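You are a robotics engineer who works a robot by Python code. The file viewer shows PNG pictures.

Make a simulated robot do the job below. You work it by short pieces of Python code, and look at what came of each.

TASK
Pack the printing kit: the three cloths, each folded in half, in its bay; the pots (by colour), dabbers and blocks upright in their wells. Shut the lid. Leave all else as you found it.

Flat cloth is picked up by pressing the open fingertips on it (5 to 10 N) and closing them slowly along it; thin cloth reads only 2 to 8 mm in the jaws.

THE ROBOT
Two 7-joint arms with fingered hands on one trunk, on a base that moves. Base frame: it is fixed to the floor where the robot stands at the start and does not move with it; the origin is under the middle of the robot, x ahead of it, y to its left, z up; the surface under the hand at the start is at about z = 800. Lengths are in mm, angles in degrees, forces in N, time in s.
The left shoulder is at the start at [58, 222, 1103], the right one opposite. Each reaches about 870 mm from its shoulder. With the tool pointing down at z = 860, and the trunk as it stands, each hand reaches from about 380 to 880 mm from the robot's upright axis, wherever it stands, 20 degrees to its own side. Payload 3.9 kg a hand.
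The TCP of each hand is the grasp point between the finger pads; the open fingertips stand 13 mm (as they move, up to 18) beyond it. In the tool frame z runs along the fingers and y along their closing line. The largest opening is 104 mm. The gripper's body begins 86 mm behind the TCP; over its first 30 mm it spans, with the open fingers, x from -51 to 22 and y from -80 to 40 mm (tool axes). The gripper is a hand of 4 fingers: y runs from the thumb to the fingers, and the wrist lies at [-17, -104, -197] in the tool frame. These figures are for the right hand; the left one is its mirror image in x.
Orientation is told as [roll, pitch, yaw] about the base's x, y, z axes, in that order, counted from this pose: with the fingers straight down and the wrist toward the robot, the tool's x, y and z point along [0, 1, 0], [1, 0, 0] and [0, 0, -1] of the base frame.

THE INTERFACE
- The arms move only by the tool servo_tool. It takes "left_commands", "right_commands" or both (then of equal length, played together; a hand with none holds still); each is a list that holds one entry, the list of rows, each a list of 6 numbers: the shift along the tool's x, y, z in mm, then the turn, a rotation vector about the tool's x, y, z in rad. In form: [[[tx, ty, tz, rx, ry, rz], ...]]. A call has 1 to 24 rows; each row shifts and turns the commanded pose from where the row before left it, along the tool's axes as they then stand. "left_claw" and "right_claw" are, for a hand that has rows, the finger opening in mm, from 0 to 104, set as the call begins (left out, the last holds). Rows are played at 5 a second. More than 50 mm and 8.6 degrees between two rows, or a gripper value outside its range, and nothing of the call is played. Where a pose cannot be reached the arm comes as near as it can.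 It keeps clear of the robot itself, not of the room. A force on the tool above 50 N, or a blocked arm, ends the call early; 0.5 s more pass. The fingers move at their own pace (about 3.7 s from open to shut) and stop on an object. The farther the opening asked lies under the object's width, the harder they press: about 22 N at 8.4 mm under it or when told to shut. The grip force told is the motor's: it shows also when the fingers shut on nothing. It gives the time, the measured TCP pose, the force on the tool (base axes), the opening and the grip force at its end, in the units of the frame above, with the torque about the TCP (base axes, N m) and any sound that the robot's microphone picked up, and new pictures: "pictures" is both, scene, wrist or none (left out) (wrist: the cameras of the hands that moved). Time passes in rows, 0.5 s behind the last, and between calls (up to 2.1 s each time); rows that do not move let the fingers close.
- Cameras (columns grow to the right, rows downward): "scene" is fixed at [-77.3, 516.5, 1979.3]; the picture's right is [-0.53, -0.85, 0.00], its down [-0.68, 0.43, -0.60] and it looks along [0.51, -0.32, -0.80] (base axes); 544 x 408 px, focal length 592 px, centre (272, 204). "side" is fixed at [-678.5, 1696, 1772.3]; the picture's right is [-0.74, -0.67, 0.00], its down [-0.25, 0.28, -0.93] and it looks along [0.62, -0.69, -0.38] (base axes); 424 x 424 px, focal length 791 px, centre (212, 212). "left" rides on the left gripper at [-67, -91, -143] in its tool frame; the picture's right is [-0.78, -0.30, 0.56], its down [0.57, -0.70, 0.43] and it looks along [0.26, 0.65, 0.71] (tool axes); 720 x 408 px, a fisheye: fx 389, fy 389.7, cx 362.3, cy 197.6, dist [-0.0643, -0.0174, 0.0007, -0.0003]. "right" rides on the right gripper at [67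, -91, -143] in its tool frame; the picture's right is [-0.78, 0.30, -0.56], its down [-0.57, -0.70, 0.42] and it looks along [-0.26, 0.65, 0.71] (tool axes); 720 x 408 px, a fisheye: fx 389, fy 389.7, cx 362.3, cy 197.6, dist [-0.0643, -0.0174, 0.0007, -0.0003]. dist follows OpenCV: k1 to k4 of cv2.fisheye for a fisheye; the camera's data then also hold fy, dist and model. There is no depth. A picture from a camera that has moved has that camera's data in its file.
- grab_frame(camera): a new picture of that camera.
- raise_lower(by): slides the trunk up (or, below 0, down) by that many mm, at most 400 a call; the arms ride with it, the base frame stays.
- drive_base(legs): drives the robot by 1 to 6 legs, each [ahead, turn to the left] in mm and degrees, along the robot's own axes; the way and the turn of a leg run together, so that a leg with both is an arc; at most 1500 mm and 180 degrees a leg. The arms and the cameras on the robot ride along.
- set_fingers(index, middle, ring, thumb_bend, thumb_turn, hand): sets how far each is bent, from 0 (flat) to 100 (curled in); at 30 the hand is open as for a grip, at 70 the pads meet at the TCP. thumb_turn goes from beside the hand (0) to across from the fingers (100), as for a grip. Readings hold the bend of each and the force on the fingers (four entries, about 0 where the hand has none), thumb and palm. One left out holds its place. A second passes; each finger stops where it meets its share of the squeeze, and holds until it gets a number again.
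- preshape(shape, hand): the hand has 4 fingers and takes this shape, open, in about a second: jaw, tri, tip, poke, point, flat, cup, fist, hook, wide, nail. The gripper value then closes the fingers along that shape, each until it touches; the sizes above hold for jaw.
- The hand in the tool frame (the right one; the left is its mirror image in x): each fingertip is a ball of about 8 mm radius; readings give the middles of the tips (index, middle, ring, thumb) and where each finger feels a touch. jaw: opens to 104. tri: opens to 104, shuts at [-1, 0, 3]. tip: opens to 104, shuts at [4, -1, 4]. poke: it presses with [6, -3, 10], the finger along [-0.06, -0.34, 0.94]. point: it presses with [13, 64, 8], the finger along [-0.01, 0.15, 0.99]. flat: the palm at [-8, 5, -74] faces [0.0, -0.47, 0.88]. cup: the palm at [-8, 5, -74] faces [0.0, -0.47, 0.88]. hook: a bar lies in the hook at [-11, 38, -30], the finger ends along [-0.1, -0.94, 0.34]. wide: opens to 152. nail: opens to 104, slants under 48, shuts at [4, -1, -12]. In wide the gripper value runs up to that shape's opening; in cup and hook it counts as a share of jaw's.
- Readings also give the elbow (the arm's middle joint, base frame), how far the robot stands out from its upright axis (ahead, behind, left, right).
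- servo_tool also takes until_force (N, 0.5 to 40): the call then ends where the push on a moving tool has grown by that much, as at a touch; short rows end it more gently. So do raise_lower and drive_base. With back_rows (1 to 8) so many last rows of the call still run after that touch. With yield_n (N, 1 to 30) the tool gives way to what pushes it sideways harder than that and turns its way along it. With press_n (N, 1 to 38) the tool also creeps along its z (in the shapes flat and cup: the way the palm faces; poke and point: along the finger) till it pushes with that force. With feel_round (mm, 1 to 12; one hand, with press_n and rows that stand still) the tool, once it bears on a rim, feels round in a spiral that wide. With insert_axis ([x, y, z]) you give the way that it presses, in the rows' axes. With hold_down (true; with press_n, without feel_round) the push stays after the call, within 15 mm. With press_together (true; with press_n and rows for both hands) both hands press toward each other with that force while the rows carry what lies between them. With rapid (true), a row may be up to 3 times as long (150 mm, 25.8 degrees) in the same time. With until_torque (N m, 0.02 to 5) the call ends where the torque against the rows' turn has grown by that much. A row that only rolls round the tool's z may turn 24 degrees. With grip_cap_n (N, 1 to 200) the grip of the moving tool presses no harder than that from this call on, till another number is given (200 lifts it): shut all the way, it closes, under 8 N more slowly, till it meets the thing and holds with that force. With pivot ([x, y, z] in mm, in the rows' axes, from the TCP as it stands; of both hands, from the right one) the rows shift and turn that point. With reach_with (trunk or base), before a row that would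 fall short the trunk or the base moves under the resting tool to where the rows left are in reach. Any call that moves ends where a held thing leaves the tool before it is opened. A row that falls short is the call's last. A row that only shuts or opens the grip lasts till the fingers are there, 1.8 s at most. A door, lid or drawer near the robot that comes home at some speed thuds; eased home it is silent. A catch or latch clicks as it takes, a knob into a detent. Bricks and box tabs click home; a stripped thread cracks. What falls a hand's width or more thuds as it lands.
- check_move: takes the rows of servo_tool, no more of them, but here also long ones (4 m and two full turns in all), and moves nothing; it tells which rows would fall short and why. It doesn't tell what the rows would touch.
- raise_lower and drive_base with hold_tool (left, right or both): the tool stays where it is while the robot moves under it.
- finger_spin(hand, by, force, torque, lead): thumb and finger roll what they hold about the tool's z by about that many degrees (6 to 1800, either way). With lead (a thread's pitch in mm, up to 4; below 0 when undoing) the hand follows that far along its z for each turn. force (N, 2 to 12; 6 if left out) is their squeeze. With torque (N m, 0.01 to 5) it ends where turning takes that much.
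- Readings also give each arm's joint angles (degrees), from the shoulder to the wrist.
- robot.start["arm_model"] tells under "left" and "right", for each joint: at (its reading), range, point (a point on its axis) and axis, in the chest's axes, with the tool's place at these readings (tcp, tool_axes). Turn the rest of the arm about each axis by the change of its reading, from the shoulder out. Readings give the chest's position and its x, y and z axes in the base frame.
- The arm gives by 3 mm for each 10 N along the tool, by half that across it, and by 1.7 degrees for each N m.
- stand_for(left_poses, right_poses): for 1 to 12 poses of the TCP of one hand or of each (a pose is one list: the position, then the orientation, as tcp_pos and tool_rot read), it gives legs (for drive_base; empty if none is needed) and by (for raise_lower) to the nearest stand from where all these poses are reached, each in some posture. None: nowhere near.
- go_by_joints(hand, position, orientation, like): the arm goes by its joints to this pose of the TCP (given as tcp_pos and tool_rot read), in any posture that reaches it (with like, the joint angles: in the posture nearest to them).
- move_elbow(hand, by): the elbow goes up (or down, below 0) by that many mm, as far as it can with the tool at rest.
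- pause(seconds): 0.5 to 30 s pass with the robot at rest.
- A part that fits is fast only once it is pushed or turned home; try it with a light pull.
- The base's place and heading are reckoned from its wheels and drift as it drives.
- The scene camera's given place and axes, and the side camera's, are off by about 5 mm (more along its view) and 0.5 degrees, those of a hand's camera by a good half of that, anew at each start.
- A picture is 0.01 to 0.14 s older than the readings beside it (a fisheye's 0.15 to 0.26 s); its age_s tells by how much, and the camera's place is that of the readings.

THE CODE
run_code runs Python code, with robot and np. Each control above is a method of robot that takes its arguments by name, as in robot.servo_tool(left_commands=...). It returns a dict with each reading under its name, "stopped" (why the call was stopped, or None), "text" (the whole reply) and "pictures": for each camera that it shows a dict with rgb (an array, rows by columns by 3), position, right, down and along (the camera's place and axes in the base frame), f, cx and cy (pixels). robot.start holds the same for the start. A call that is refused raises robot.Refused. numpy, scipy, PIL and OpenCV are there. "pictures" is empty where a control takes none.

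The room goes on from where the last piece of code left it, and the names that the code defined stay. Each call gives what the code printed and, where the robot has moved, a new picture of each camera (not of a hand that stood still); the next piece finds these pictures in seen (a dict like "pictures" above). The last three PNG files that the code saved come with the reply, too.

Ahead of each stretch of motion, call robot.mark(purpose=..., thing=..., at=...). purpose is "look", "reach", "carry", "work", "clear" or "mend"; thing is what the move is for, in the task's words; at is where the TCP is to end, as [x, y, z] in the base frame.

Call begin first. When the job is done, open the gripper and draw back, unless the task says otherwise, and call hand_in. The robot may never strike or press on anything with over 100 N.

Request:
begin()

```text
The code runs in /workdir/runs/start0.
time_s: 0.0
left_tcp_pos: [367.0, 344.1, 922.1]
left_tool_rot: [0.3, 0.0, -0.4]
left_wrist_force: [0.0, 0.0, 0.0]
left_torque: [0.0, 0.0, 0.0]
left_grip_width: 103.6
left_gripper_force: 0.1
left_shape: jaw
left_bend: [30.0, 30.0, 30.0, 30.0, 98.0]
left_finger forces: [0.0, 0.1, 0.0, 0.0, 0.0, 0.1]
left_fingertips: [[-11.9, 59.0, 3.0], [11.0, 60.3, 3.2], [34.3, 60.3, -0.2], [0.6, -60.1, 0.6]]
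left_joint angles: [-34.5, 59.9, 46.5, 136.1, -108.1, 77.3, -165.8]
left_elbow: [-37.0, 476.0, 999.1]
right_tcp_pos: [556.5, 20.1, 1024.4]
right_tool_rot: [0.6, -0.1, 0.2]
right_wrist_force: [0.0, 0.0, 0.0]
right_torque: [0.0, 0.0, 0.0]
right_grip_width: 103.6
right_gripper_force: 0.0
right_shape: jaw
right_bend: [30.0, 30.0, 30.0, 30.0, 98.0]
right_finger forces: [0.0, 0.0, 0.1, 0.0, 0.0, 0.1]
right_fingertips: [[11.3, 58.4, 3.4], [-11.3, 59.8, 4.4], [-35.4, 59.6, 0.7], [-0.1, -59.5, 0.6]]
right_joint angles: [81.1, 40.8, -48.3, 96.0, -123.3, 96.5, -118.2]
right_elbow: [364.1, -315.9, 1123.0]
trunk travel left (down, up): [-552.0, 388.0]
robot x, y, heading: [1.2, 2.7, -0.3]
stands out: [630.0, 240.0, 540.0, 390.0]
chest position: [0.1, 0.0, 1099.2]
chest axes: [[1.0, 0.0, -0.0001], [0.0, 1.0, -0.0001], [0.0001, 0.0001, 1.0]]
at 0 s; pictures: scene, right, left, side
```

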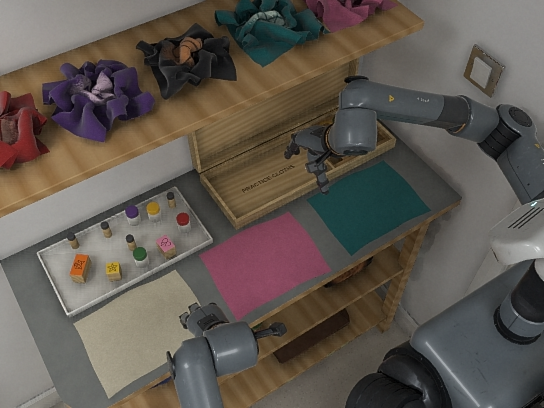

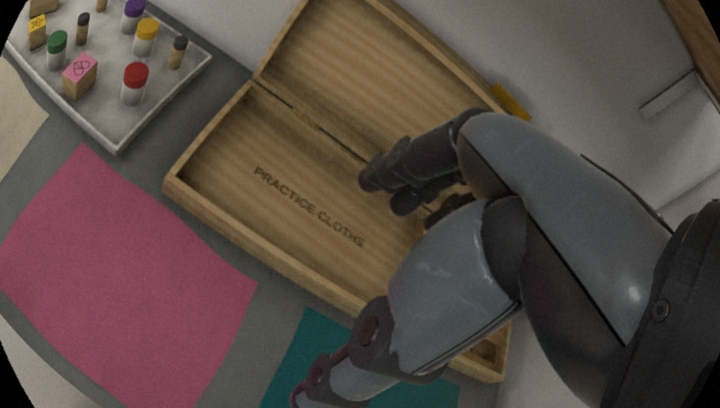

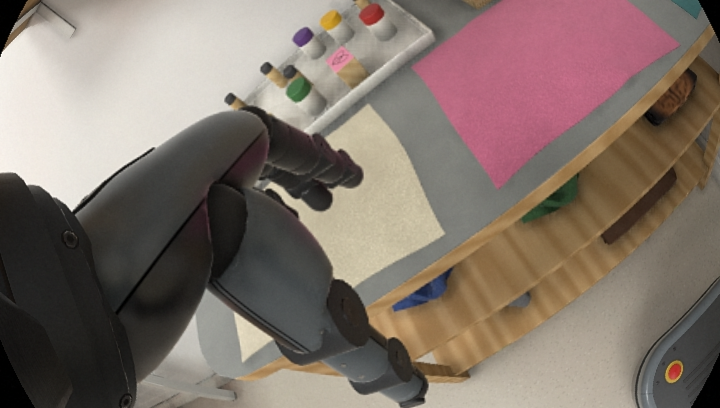

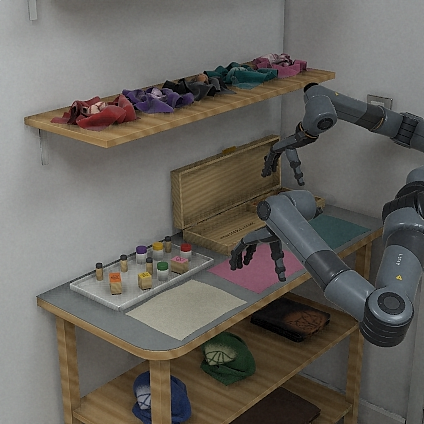

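```python
import numpy as np, cv2, os
from PIL import Image
print(robot.start.keys())
P=robot.start['pictures']
for k,v in P.items():
    print(k,{a:(b if a!='rgb' else b.shape) for a,b in v.items()})
print(robot.start['arm_model'])
def save(rgb,name,box=None,s=3):
    im=Image.fromarray(np.asarray(rgb).astype(np.uint8))
    if box: im=im.crop(box)
    im=im.resize((int(im.width*s),int(im.height*s)),Image.LANCZOS)
    im.save(name)
save(P['scene']['rgb'],'a.png',(0,60,480,408),3)
save(P['right']['rgb'],'b.png',None,2)
save(P['side']['rgb'],'c.png',(20,100,400,380),4)
print(os.getcwd())
```

```text
dict_keys(['stopped', 'text', 'time_s', 'left_tcp_pos', 'left_tool_rot', 'left_wrist_force', 'left_torque', 'left_grip_width', 'left_gripper_force', 'left_shape', 'left_bend', 'left_finger forces', 'left_fingertips', 'left_joint angles', 'left_elbow', 'right_tcp_pos', 'right_tool_rot', 'right_wrist_force', 'right_torque', 'right_grip_width', 'right_gripper_force', 'right_shape', 'right_bend', 'right_finger forces', 'right_fingertips', 'right_joint angles', 'right_elbow', 'trunk travel left (down, up)', 'robot x, y, heading', 'stands out', 'chest position', 'chest axes', 'pictures', 'arm_model'])
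scene {'position': array([ -77.3,  516.5, 1979.3]), 'right': array([-0.5338, -0.8456,  0.    ]), 'down': array([-0.676 ,  0.4267, -0.6008]), 'along': array([ 0.508 , -0.3207, -0.7994]), 'f': 591.7, 'cx': 272.0, 'cy': 204.0, 'age_s': 0.084, 'rgb': (408, 544, 3)}
right {'position': array([ 464.8,   84.9, 1167.7]), 'right': array([ 0.2988, -0.7795,  0.5505]), 'down': array([-0.6986, -0.5717, -0.4304]), 'along': array([ 0.6502, -0.256 , -0.7153]), 'f': 389.0, 'cx': 362.3, 'cy': 197.6, 'fy': 389.7, 'dist': array([-0.0643, -0.0174,  0.0007, -0.0003]), 'model': 'fisheye', 'age_s': 0.236, 'rgb': (408, 720, 3)}
left {'position': array([ 276.6,  277.6, 1064. ]), 'right': array([-0.3013, -0.7718, -0.56  ]), 'down': array([-0.6977,  0.5788, -0.4223]), 'along': array([ 0.65  ,  0.2635, -0.7128]), 'f': 389.0, 'cx': 362.3, 'cy': 197.6, 'fy': 389.7, 'dist': array([-0.0643, -0.0174,  0.0007, -0.0003]), 'model': 'fisheye', 'age_s': 0.165, 'rgb': (408, 720, 3)}
side {'position': array([-678.5, 1696. , 1772.3]), 'right': array([-0.7431, -0.6692,  0.    ]), 'down': array([-0.2522,  0.2801, -0.9263]), 'along': array([ 0.6198, -0.6883, -0.3769]), 'f': 791.2, 'cx': 212.0, 'cy': 212.0, 'age_s': 0.056, 'rgb': (424, 424, 3)}
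{'left': {'at': [-34.46, 59.91, 46.51, 136.08, -108.1, 77.27, -165.84], 'range': [[-66.0, 170.0], [-23.0, 147.0], [-147.0, 147.0], [2.0, 144.0], [-164.0, 164.0], [-115.0, 115.0], [-172.0, 172.0]], 'point': [[69.9, 153.4, 0.1], [58.2, 221.9, 3.5], [22.2, 293.6, -29.3], [-36.8, 476.1, -100.6], [69.5, 477.2, -61.9], [262.4, 360.6, 19.7], [295.6, 360.6, -24.2]], 'axis': [[0.0, -0.9553, -0.2956], [0.8246, 0.1673, -0.5405], [0.4156, -0.8272, 0.3781], [0.334, -0.2479, -0.9094], [-0.8862, 0.246, -0.3926], [0.2014, 0.9677, 0.1518], [-0.6023, 0.0001, 0.7983]], 'slides': [False, False, False, False, False, False, False], 'tcp': [366.9, 344.0, -176.8], 'tool_axes': [[0.0063, 1.0, 0.0046], [1.0, -0.0063, 0.0006], [0.0006, 0.0046, -1.0]]}, 'right': {'at': [81.12, 40.83, -48.26, 95.96, -123.32, 96.51, -118.19], 'range': [[-66.0, 170.0], [-23.0, 147.0], [-147.0, 147.0], [2.0, 144.0], [-164.0, 164.0], [-115.0, 115.0], [-172.0, 172.0]], 'point': [[69.9, -153.7, 0.1], [90.1, -218.1, 16.7], [168.7, -254.9, 15.2], [363.7, -316.1, 23.3], [424.7, -230.8, 65.7], [451.4, 0.8, 121.8], [484.5, 1.4, 77.9]], 'axis': [[0.0, -0.9554, 0.2954], [-0.1542, -0.2919, -0.944], [0.9051, -0.4249, -0.0165], [-0.1488, -0.3527, 0.9238], [0.3021, 0.8733, 0.3821], [-0.705, 0.4745, -0.527], [0.6032, 0.0105, -0.7975]], 'slides': [False, False, False, False, False, False, False], 'tcp': [556.1, 20.0, -74.4], 'tool_axes': [[-0.0043, 0.9999, 0.0099], [1.0, 0.0043, 0.0018], [0.0018, 0.0099, -1.0]]}}
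/workdir/runs/start0
at 0 s; pictures: a.png, b.png, c.png
```

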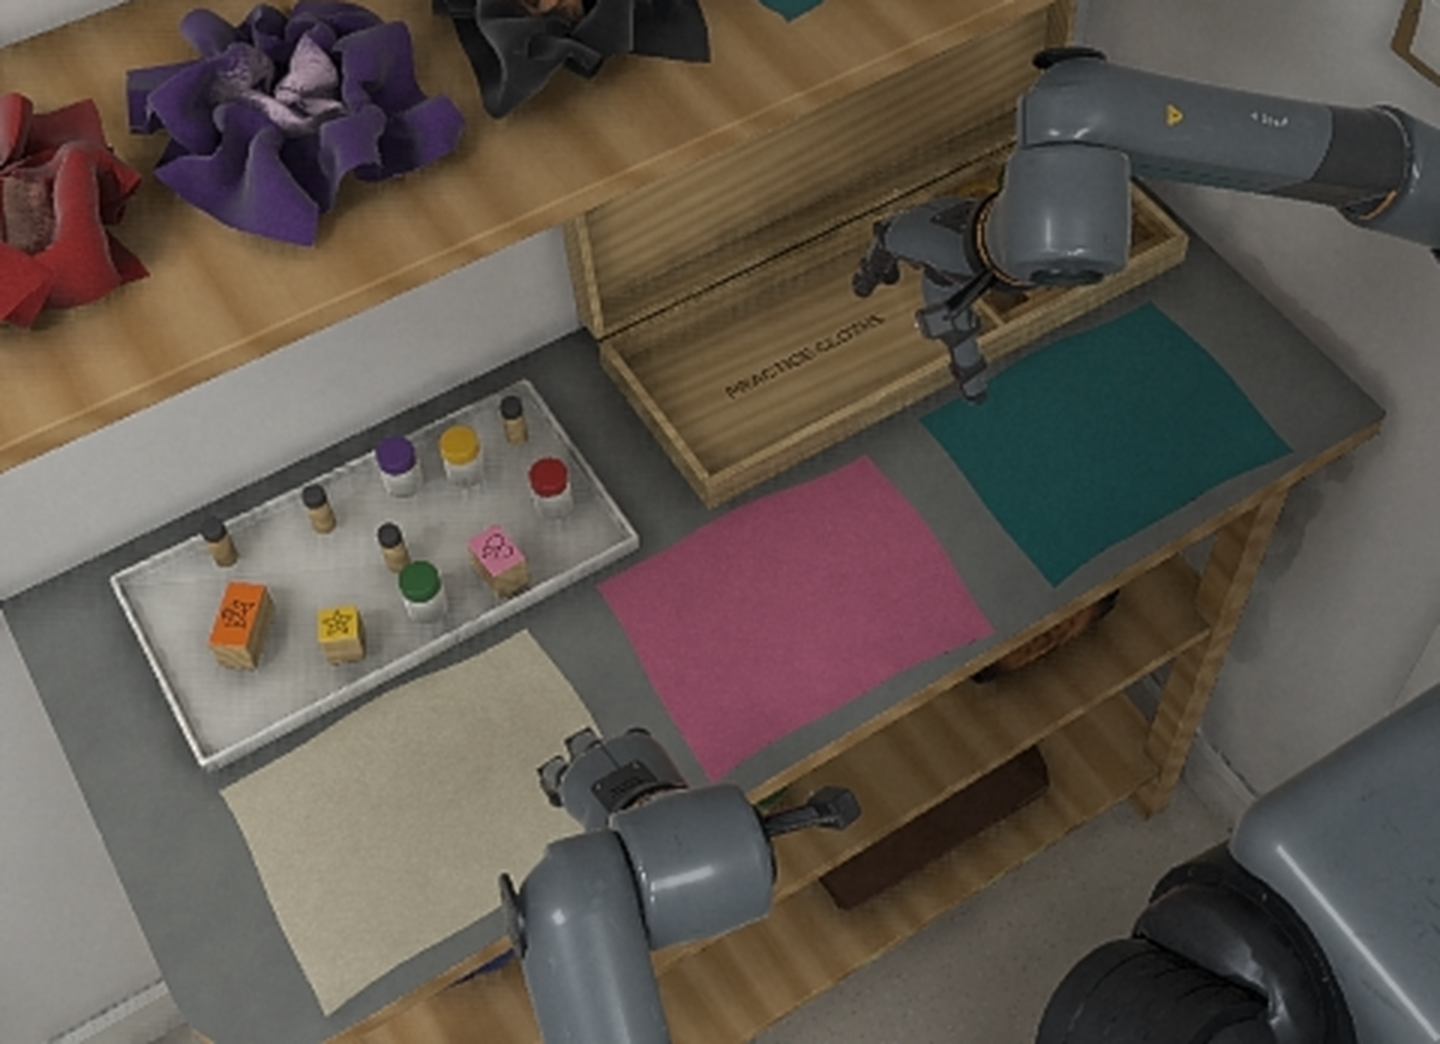

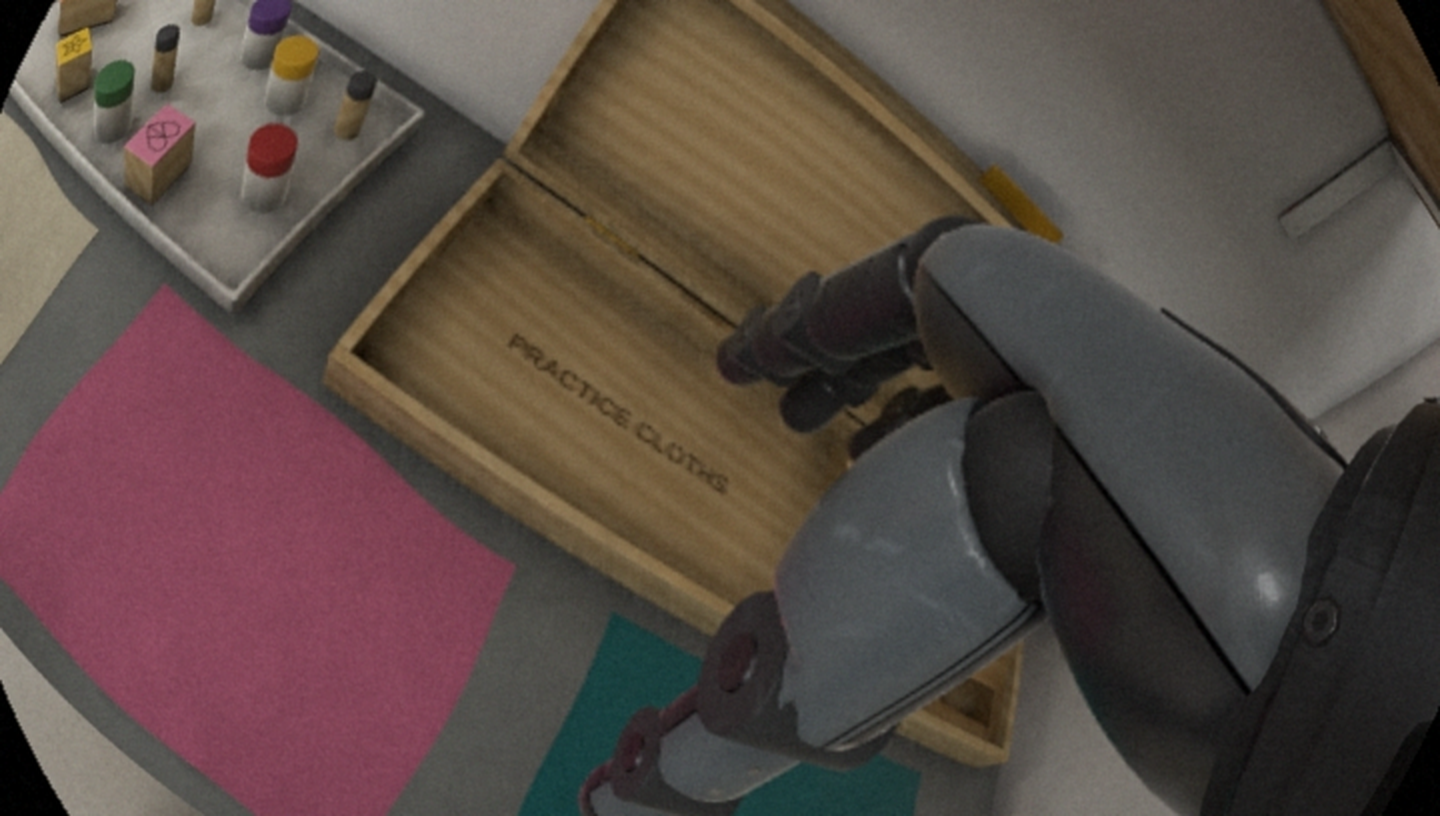

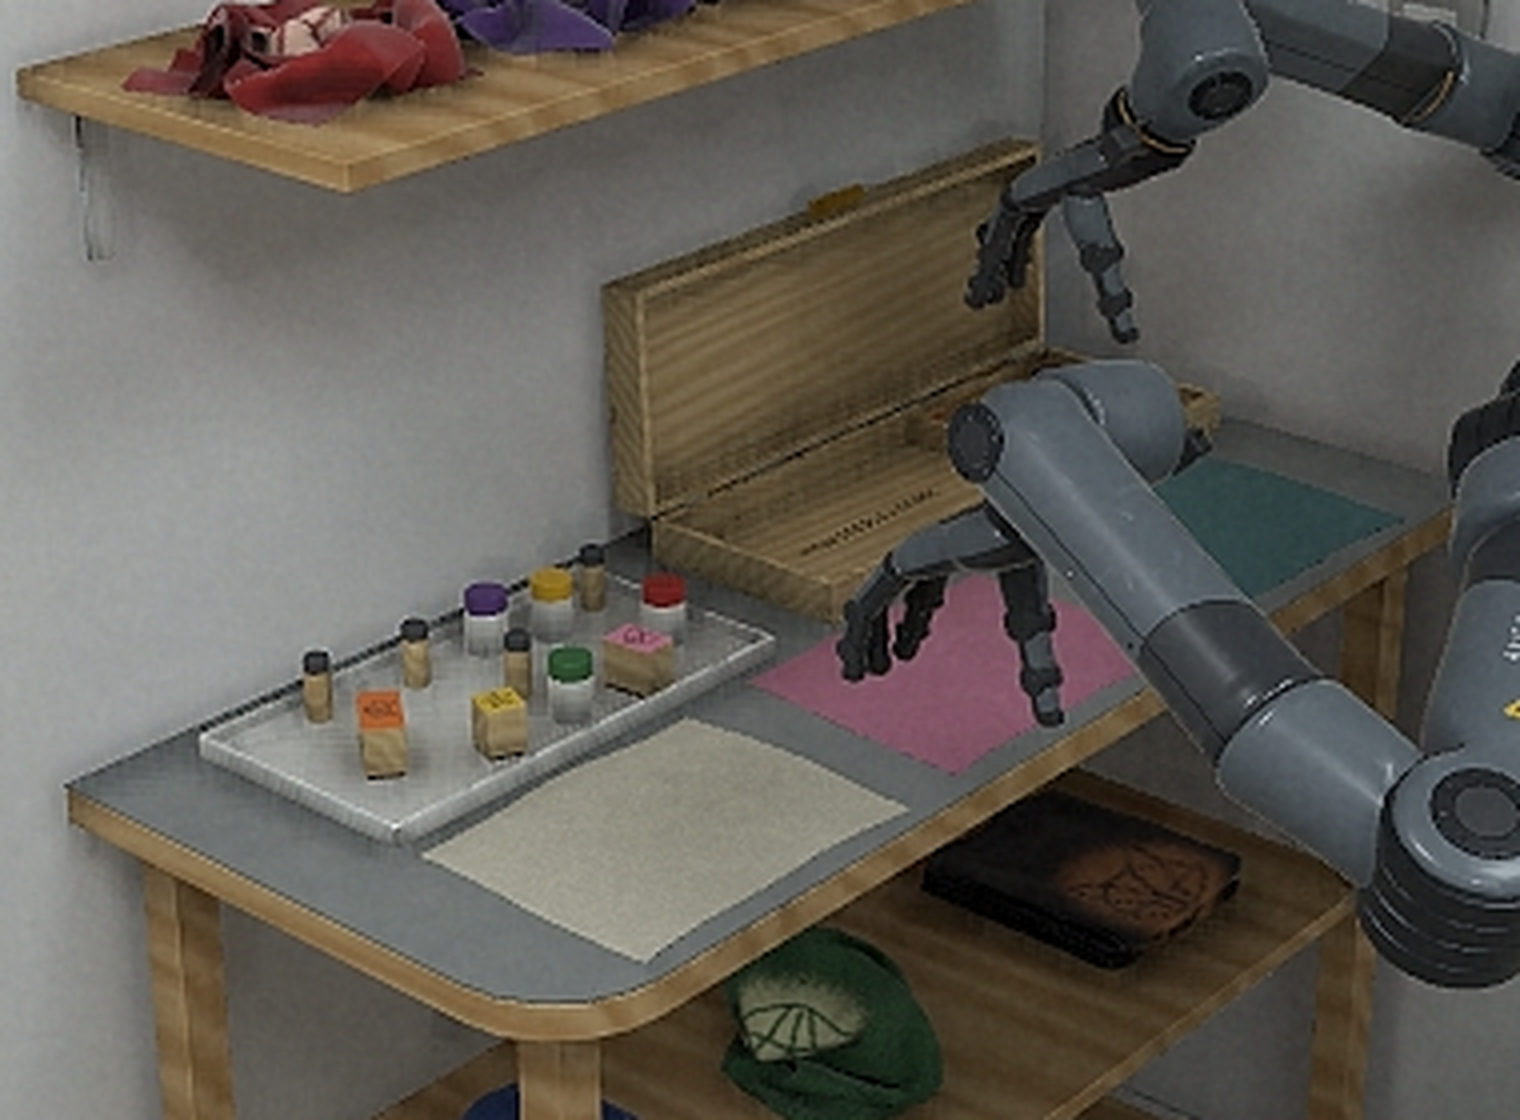

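```python
from scipy.spatial.transform import Rotation as Rot
from PIL import ImageDraw
def ray(c,u,v):
    if c.get('model')=='fisheye':
        K=np.array([[c['f'],0,c['cx']],[0,c['fy'],c['cy']],[0,0,1.]])
        x=(u-c['cx'])/c['f']; y=(v-c['cy'])/c['fy']
        td=np.hypot(x,y); th=td; k=c['dist']
        for _ in range(20):
            f=th*(1+k[0]*th**2+k[1]*th**4+k[2]*th**6+k[3]*th**8)-td
            df=1+3*k[0]*th**2+5*k[1]*th**4+7*k[2]*th**6+9*k[3]*th**8
            th-=f/df
        s=np.sin(th)/max(td,1e-9)
        d=np.array([x*s,y*s,np.cos(th)])
    else:
        d=np.array([(u-c['cx'])/c['f'],(v-c['cy'])/c['f'],1.])
    w=d[0]*np.array(c['right'])+d[1]*np.array(c['down'])+d[2]*np.array(c['along'])
    return np.array(c['position'],float),w/np.linalg.norm(w)
def onz(c,u,v,z):
    o,d=ray(c,u,v); return o+d*(z-o[2])/d[2]
def proj(c,X):
    X=np.asarray(X,float); q=X-np.array(c['position'])
    x=q@np.array(c['right']); y=q@np.array(c['down']); z=q@np.array(c['along'])
    if c.get('model')=='fisheye':
        r=np.hypot(x,y); th=np.arctan2(r,z); k=c['dist']
        td=th*(1+k[0]*th**2+k[1]*th**4+k[2]*th**6+k[3]*th**8)
        td=np.where(th>1.35,10,td)
        s=td/np.maximum(r,1e-9)
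        return np.stack([c['cx']+c['f']*x*s,c['cy']+c['fy']*y*s],-1)
    return np.stack([c['cx']+c['f']*x/z,c['cy']+c['f']*y/z],-1)
def tri(obs):
    A=np.zeros((3,3));b=np.zeros(3);R=[]
    for c,u,v in obs:
        o,d=ray(c,u,v);M=np.eye(3)-np.outer(d,d);A+=M;b+=M@o;R.append((o,M))
    X=np.linalg.solve(A,b)
    return X,[float(np.linalg.norm(M@(X-o))) for o,M in R]
def ortho(c,z,xr,yr,s=2.0,name=None,grid=50,gain=1.0):
    # picture: up = +x, left = +y
    W=int((yr[1]-yr[0])*s);H=int((xr[1]-xr[0])*s)
    ys=yr[1]-(np.arange(W)+.5)/s; xs=xr[1]-(np.arange(H)+.5)/s
    XX,YY=np.meshgrid(xs,ys,indexing='ij')
    uv=proj(c,np.stack([XX,YY,np.full_like(XX,z)],-1)).astype(np.float32)
    img=cv2.remap(np.asarray(c['rgb']).astype(np.uint8),uv[...,0],uv[...,1],cv2.INTER_CUBIC)
    img=np.clip(img.astype(float)*gain,0,255).astype(np.uint8)
    im=Image.fromarray(img)
    if name:
        d=ImageDraw.Draw(im,'RGBA')
        if grid:
            for x in np.arange(np.ceil(xr[0]/grid)*grid,xr[1],grid):
                r=(xr[1]-x)*s; d.line([(0,r),(W,r)],fill=(0,255,255,70)); d.text((2,r-11),str(int(x)),fill=(255,255,0,255))
            for y in np.arange(np.ceil(yr[0]/grid)*grid,yr[1],grid):
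                q=(yr[1]-y)*s; d.line([(q,0),(q,H)],fill=(0,255,255,70)); d.text((q+2,2),str(int(y)),fill=(255,255,0,255))
        im.save(name)
    return img
P0=P
ortho(P['scene'],800,(250,900),(-450,750),1.3,'a.png')
ortho(P['right'],800,(250,900),(-450,750),1.3,'b.png',gain=1.3)
ortho(P['left'],800,(250,900),(-450,750),1.3,'c.png')
```

```text
at 0 s; pictures: a.png, b.png, c.png
```

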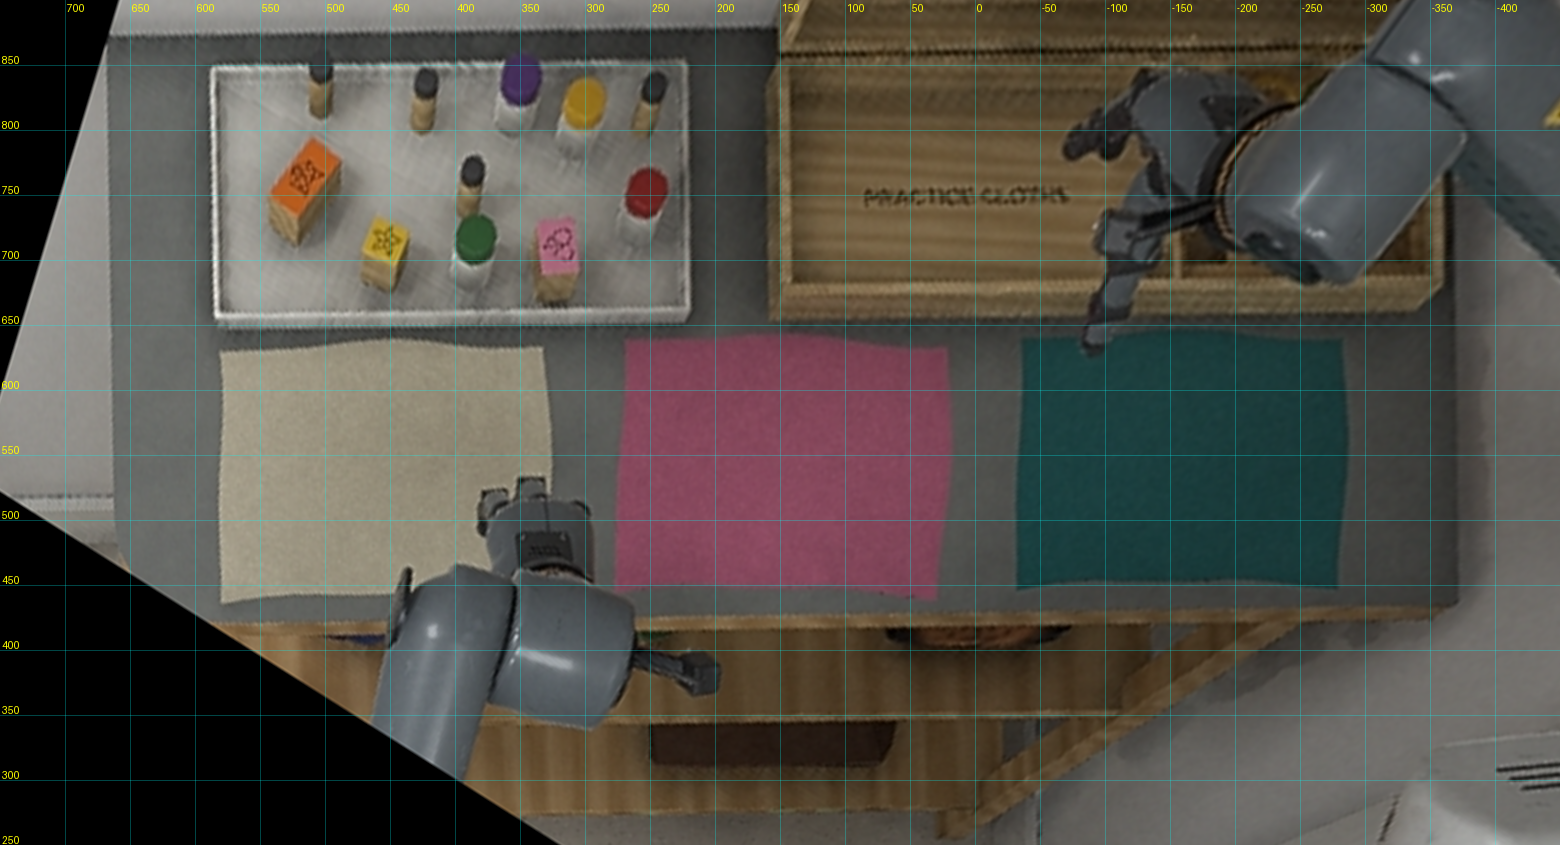

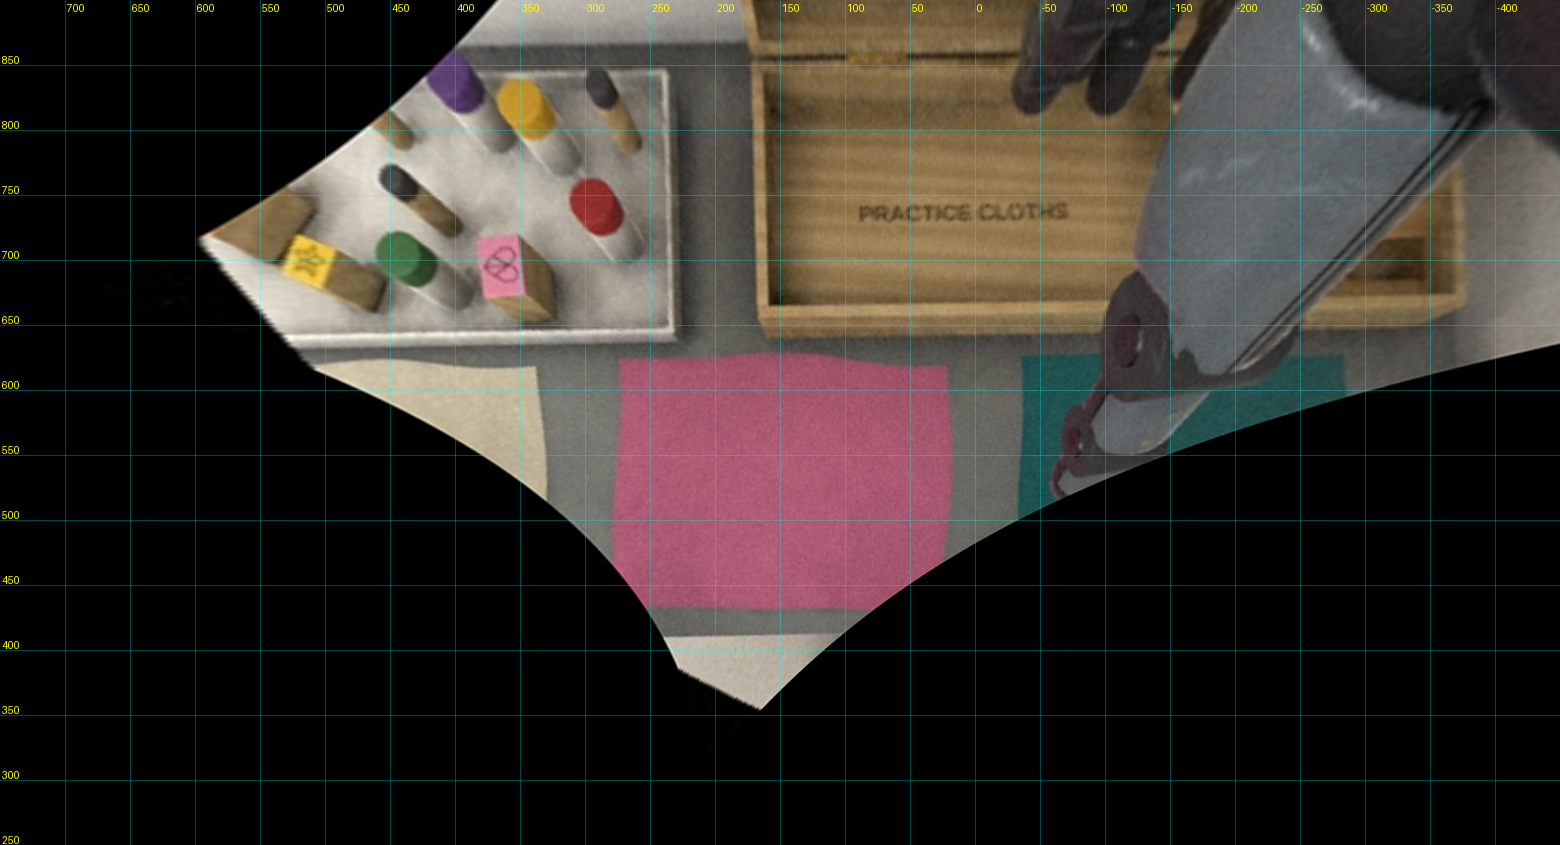

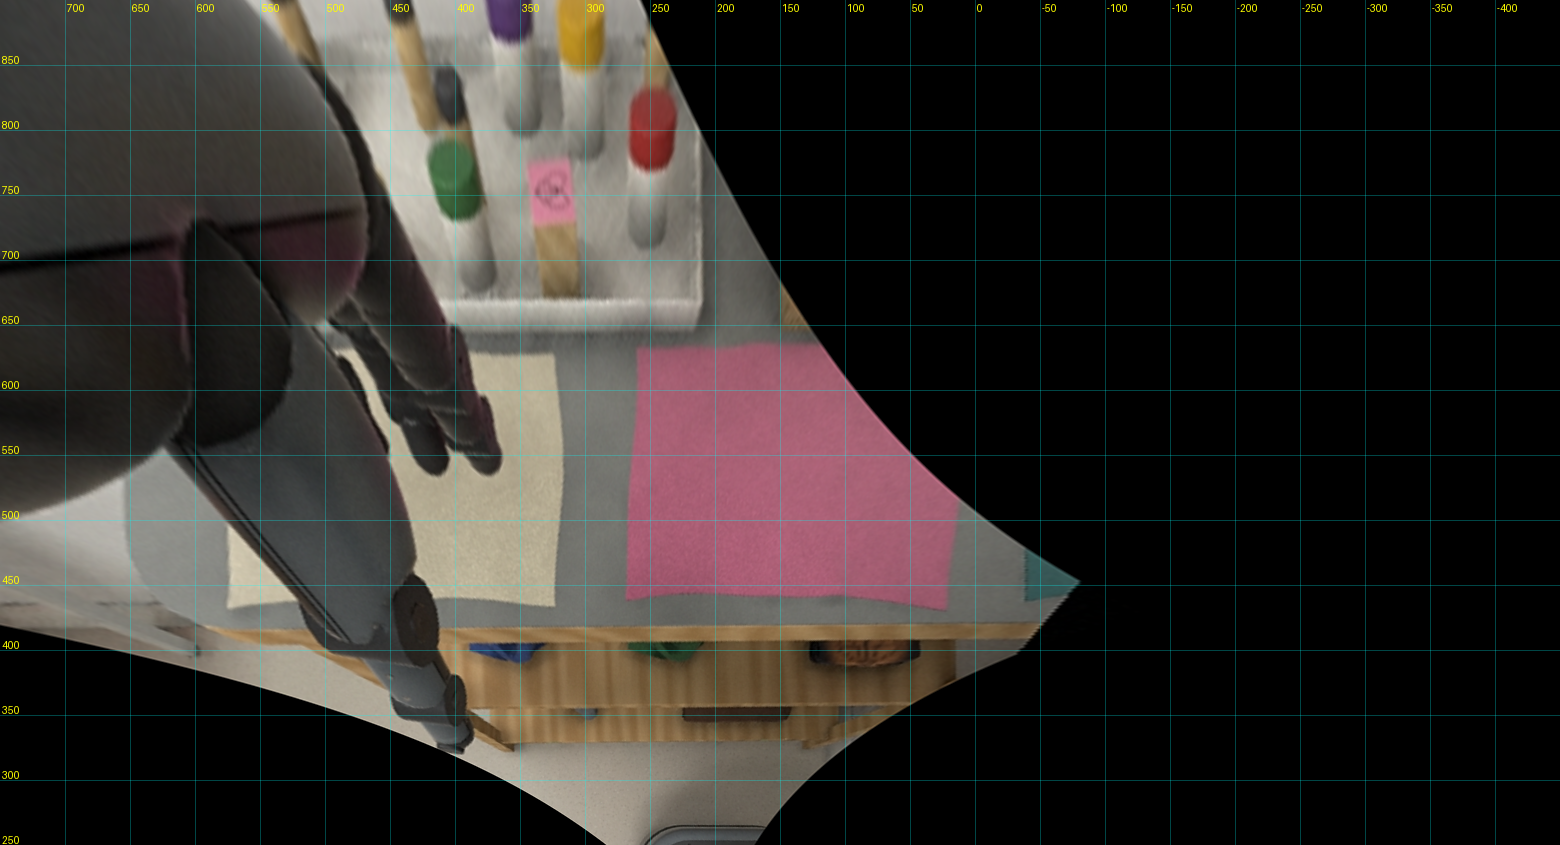

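```python
def grab(cam,n=6):
    fr=[robot.grab_frame(camera=cam) for _ in range(n)]
    fr=[f['pictures'][cam] if 'pictures' in f else f for f in fr]
    c=dict(fr[-1]); c['rgb']=np.mean([f['rgb'].astype(float) for f in fr],0)
    return c
G0={k:grab(k,5) for k in ['scene','side','left','right']}
def zoom(c,box,s,name,gain=1.0,step=20,marks=None):
    rgb=np.clip(np.asarray(c['rgb'],float)*gain,0,255).astype(np.uint8)
    im=Image.fromarray(rgb).crop(box); im=im.resize((int(im.width*s),int(im.height*s)),Image.BICUBIC)
    d=ImageDraw.Draw(im,'RGBA')
    if step:
        for u in range((box[0]//step+1)*step,box[2],step):
            x=(u-box[0]+.5)*s; d.line([(x,0),(x,im.height)],fill=(0,255,255,45)); d.text((x+2,2),str(u),fill=(255,255,0,255))
        for v in range((box[1]//step+1)*step,box[3],step):
            y=(v-box[1]+.5)*s; d.line([(0,y),(im.width,y)],fill=(0,255,255,45)); d.text((2,y+2),str(v),fill=(255,255,0,255))
    if marks is not None:
        for X in marks:
            u,v=proj(c,X); x=(u-box[0]+.5)*s;y=(v-box[1]+.5)*s
            d.line([(x-5,y),(x+5,y)],fill=(255,0,0,255)); d.line([(x,y-5),(x,y+5)],fill=(255,0,0,255))
    im.save(name)
zoom(G0['scene'],(0,0,544,408),3,'a.png',1.3)
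zoom(G0['side'],(0,0,424,424),3.5,'b.png',1.3)
zoom(G0['left'],(0,0,720,408),2.2,'c.png',1.0)
```

```text
at 0 s; pictures: a.png, b.png, c.png
```

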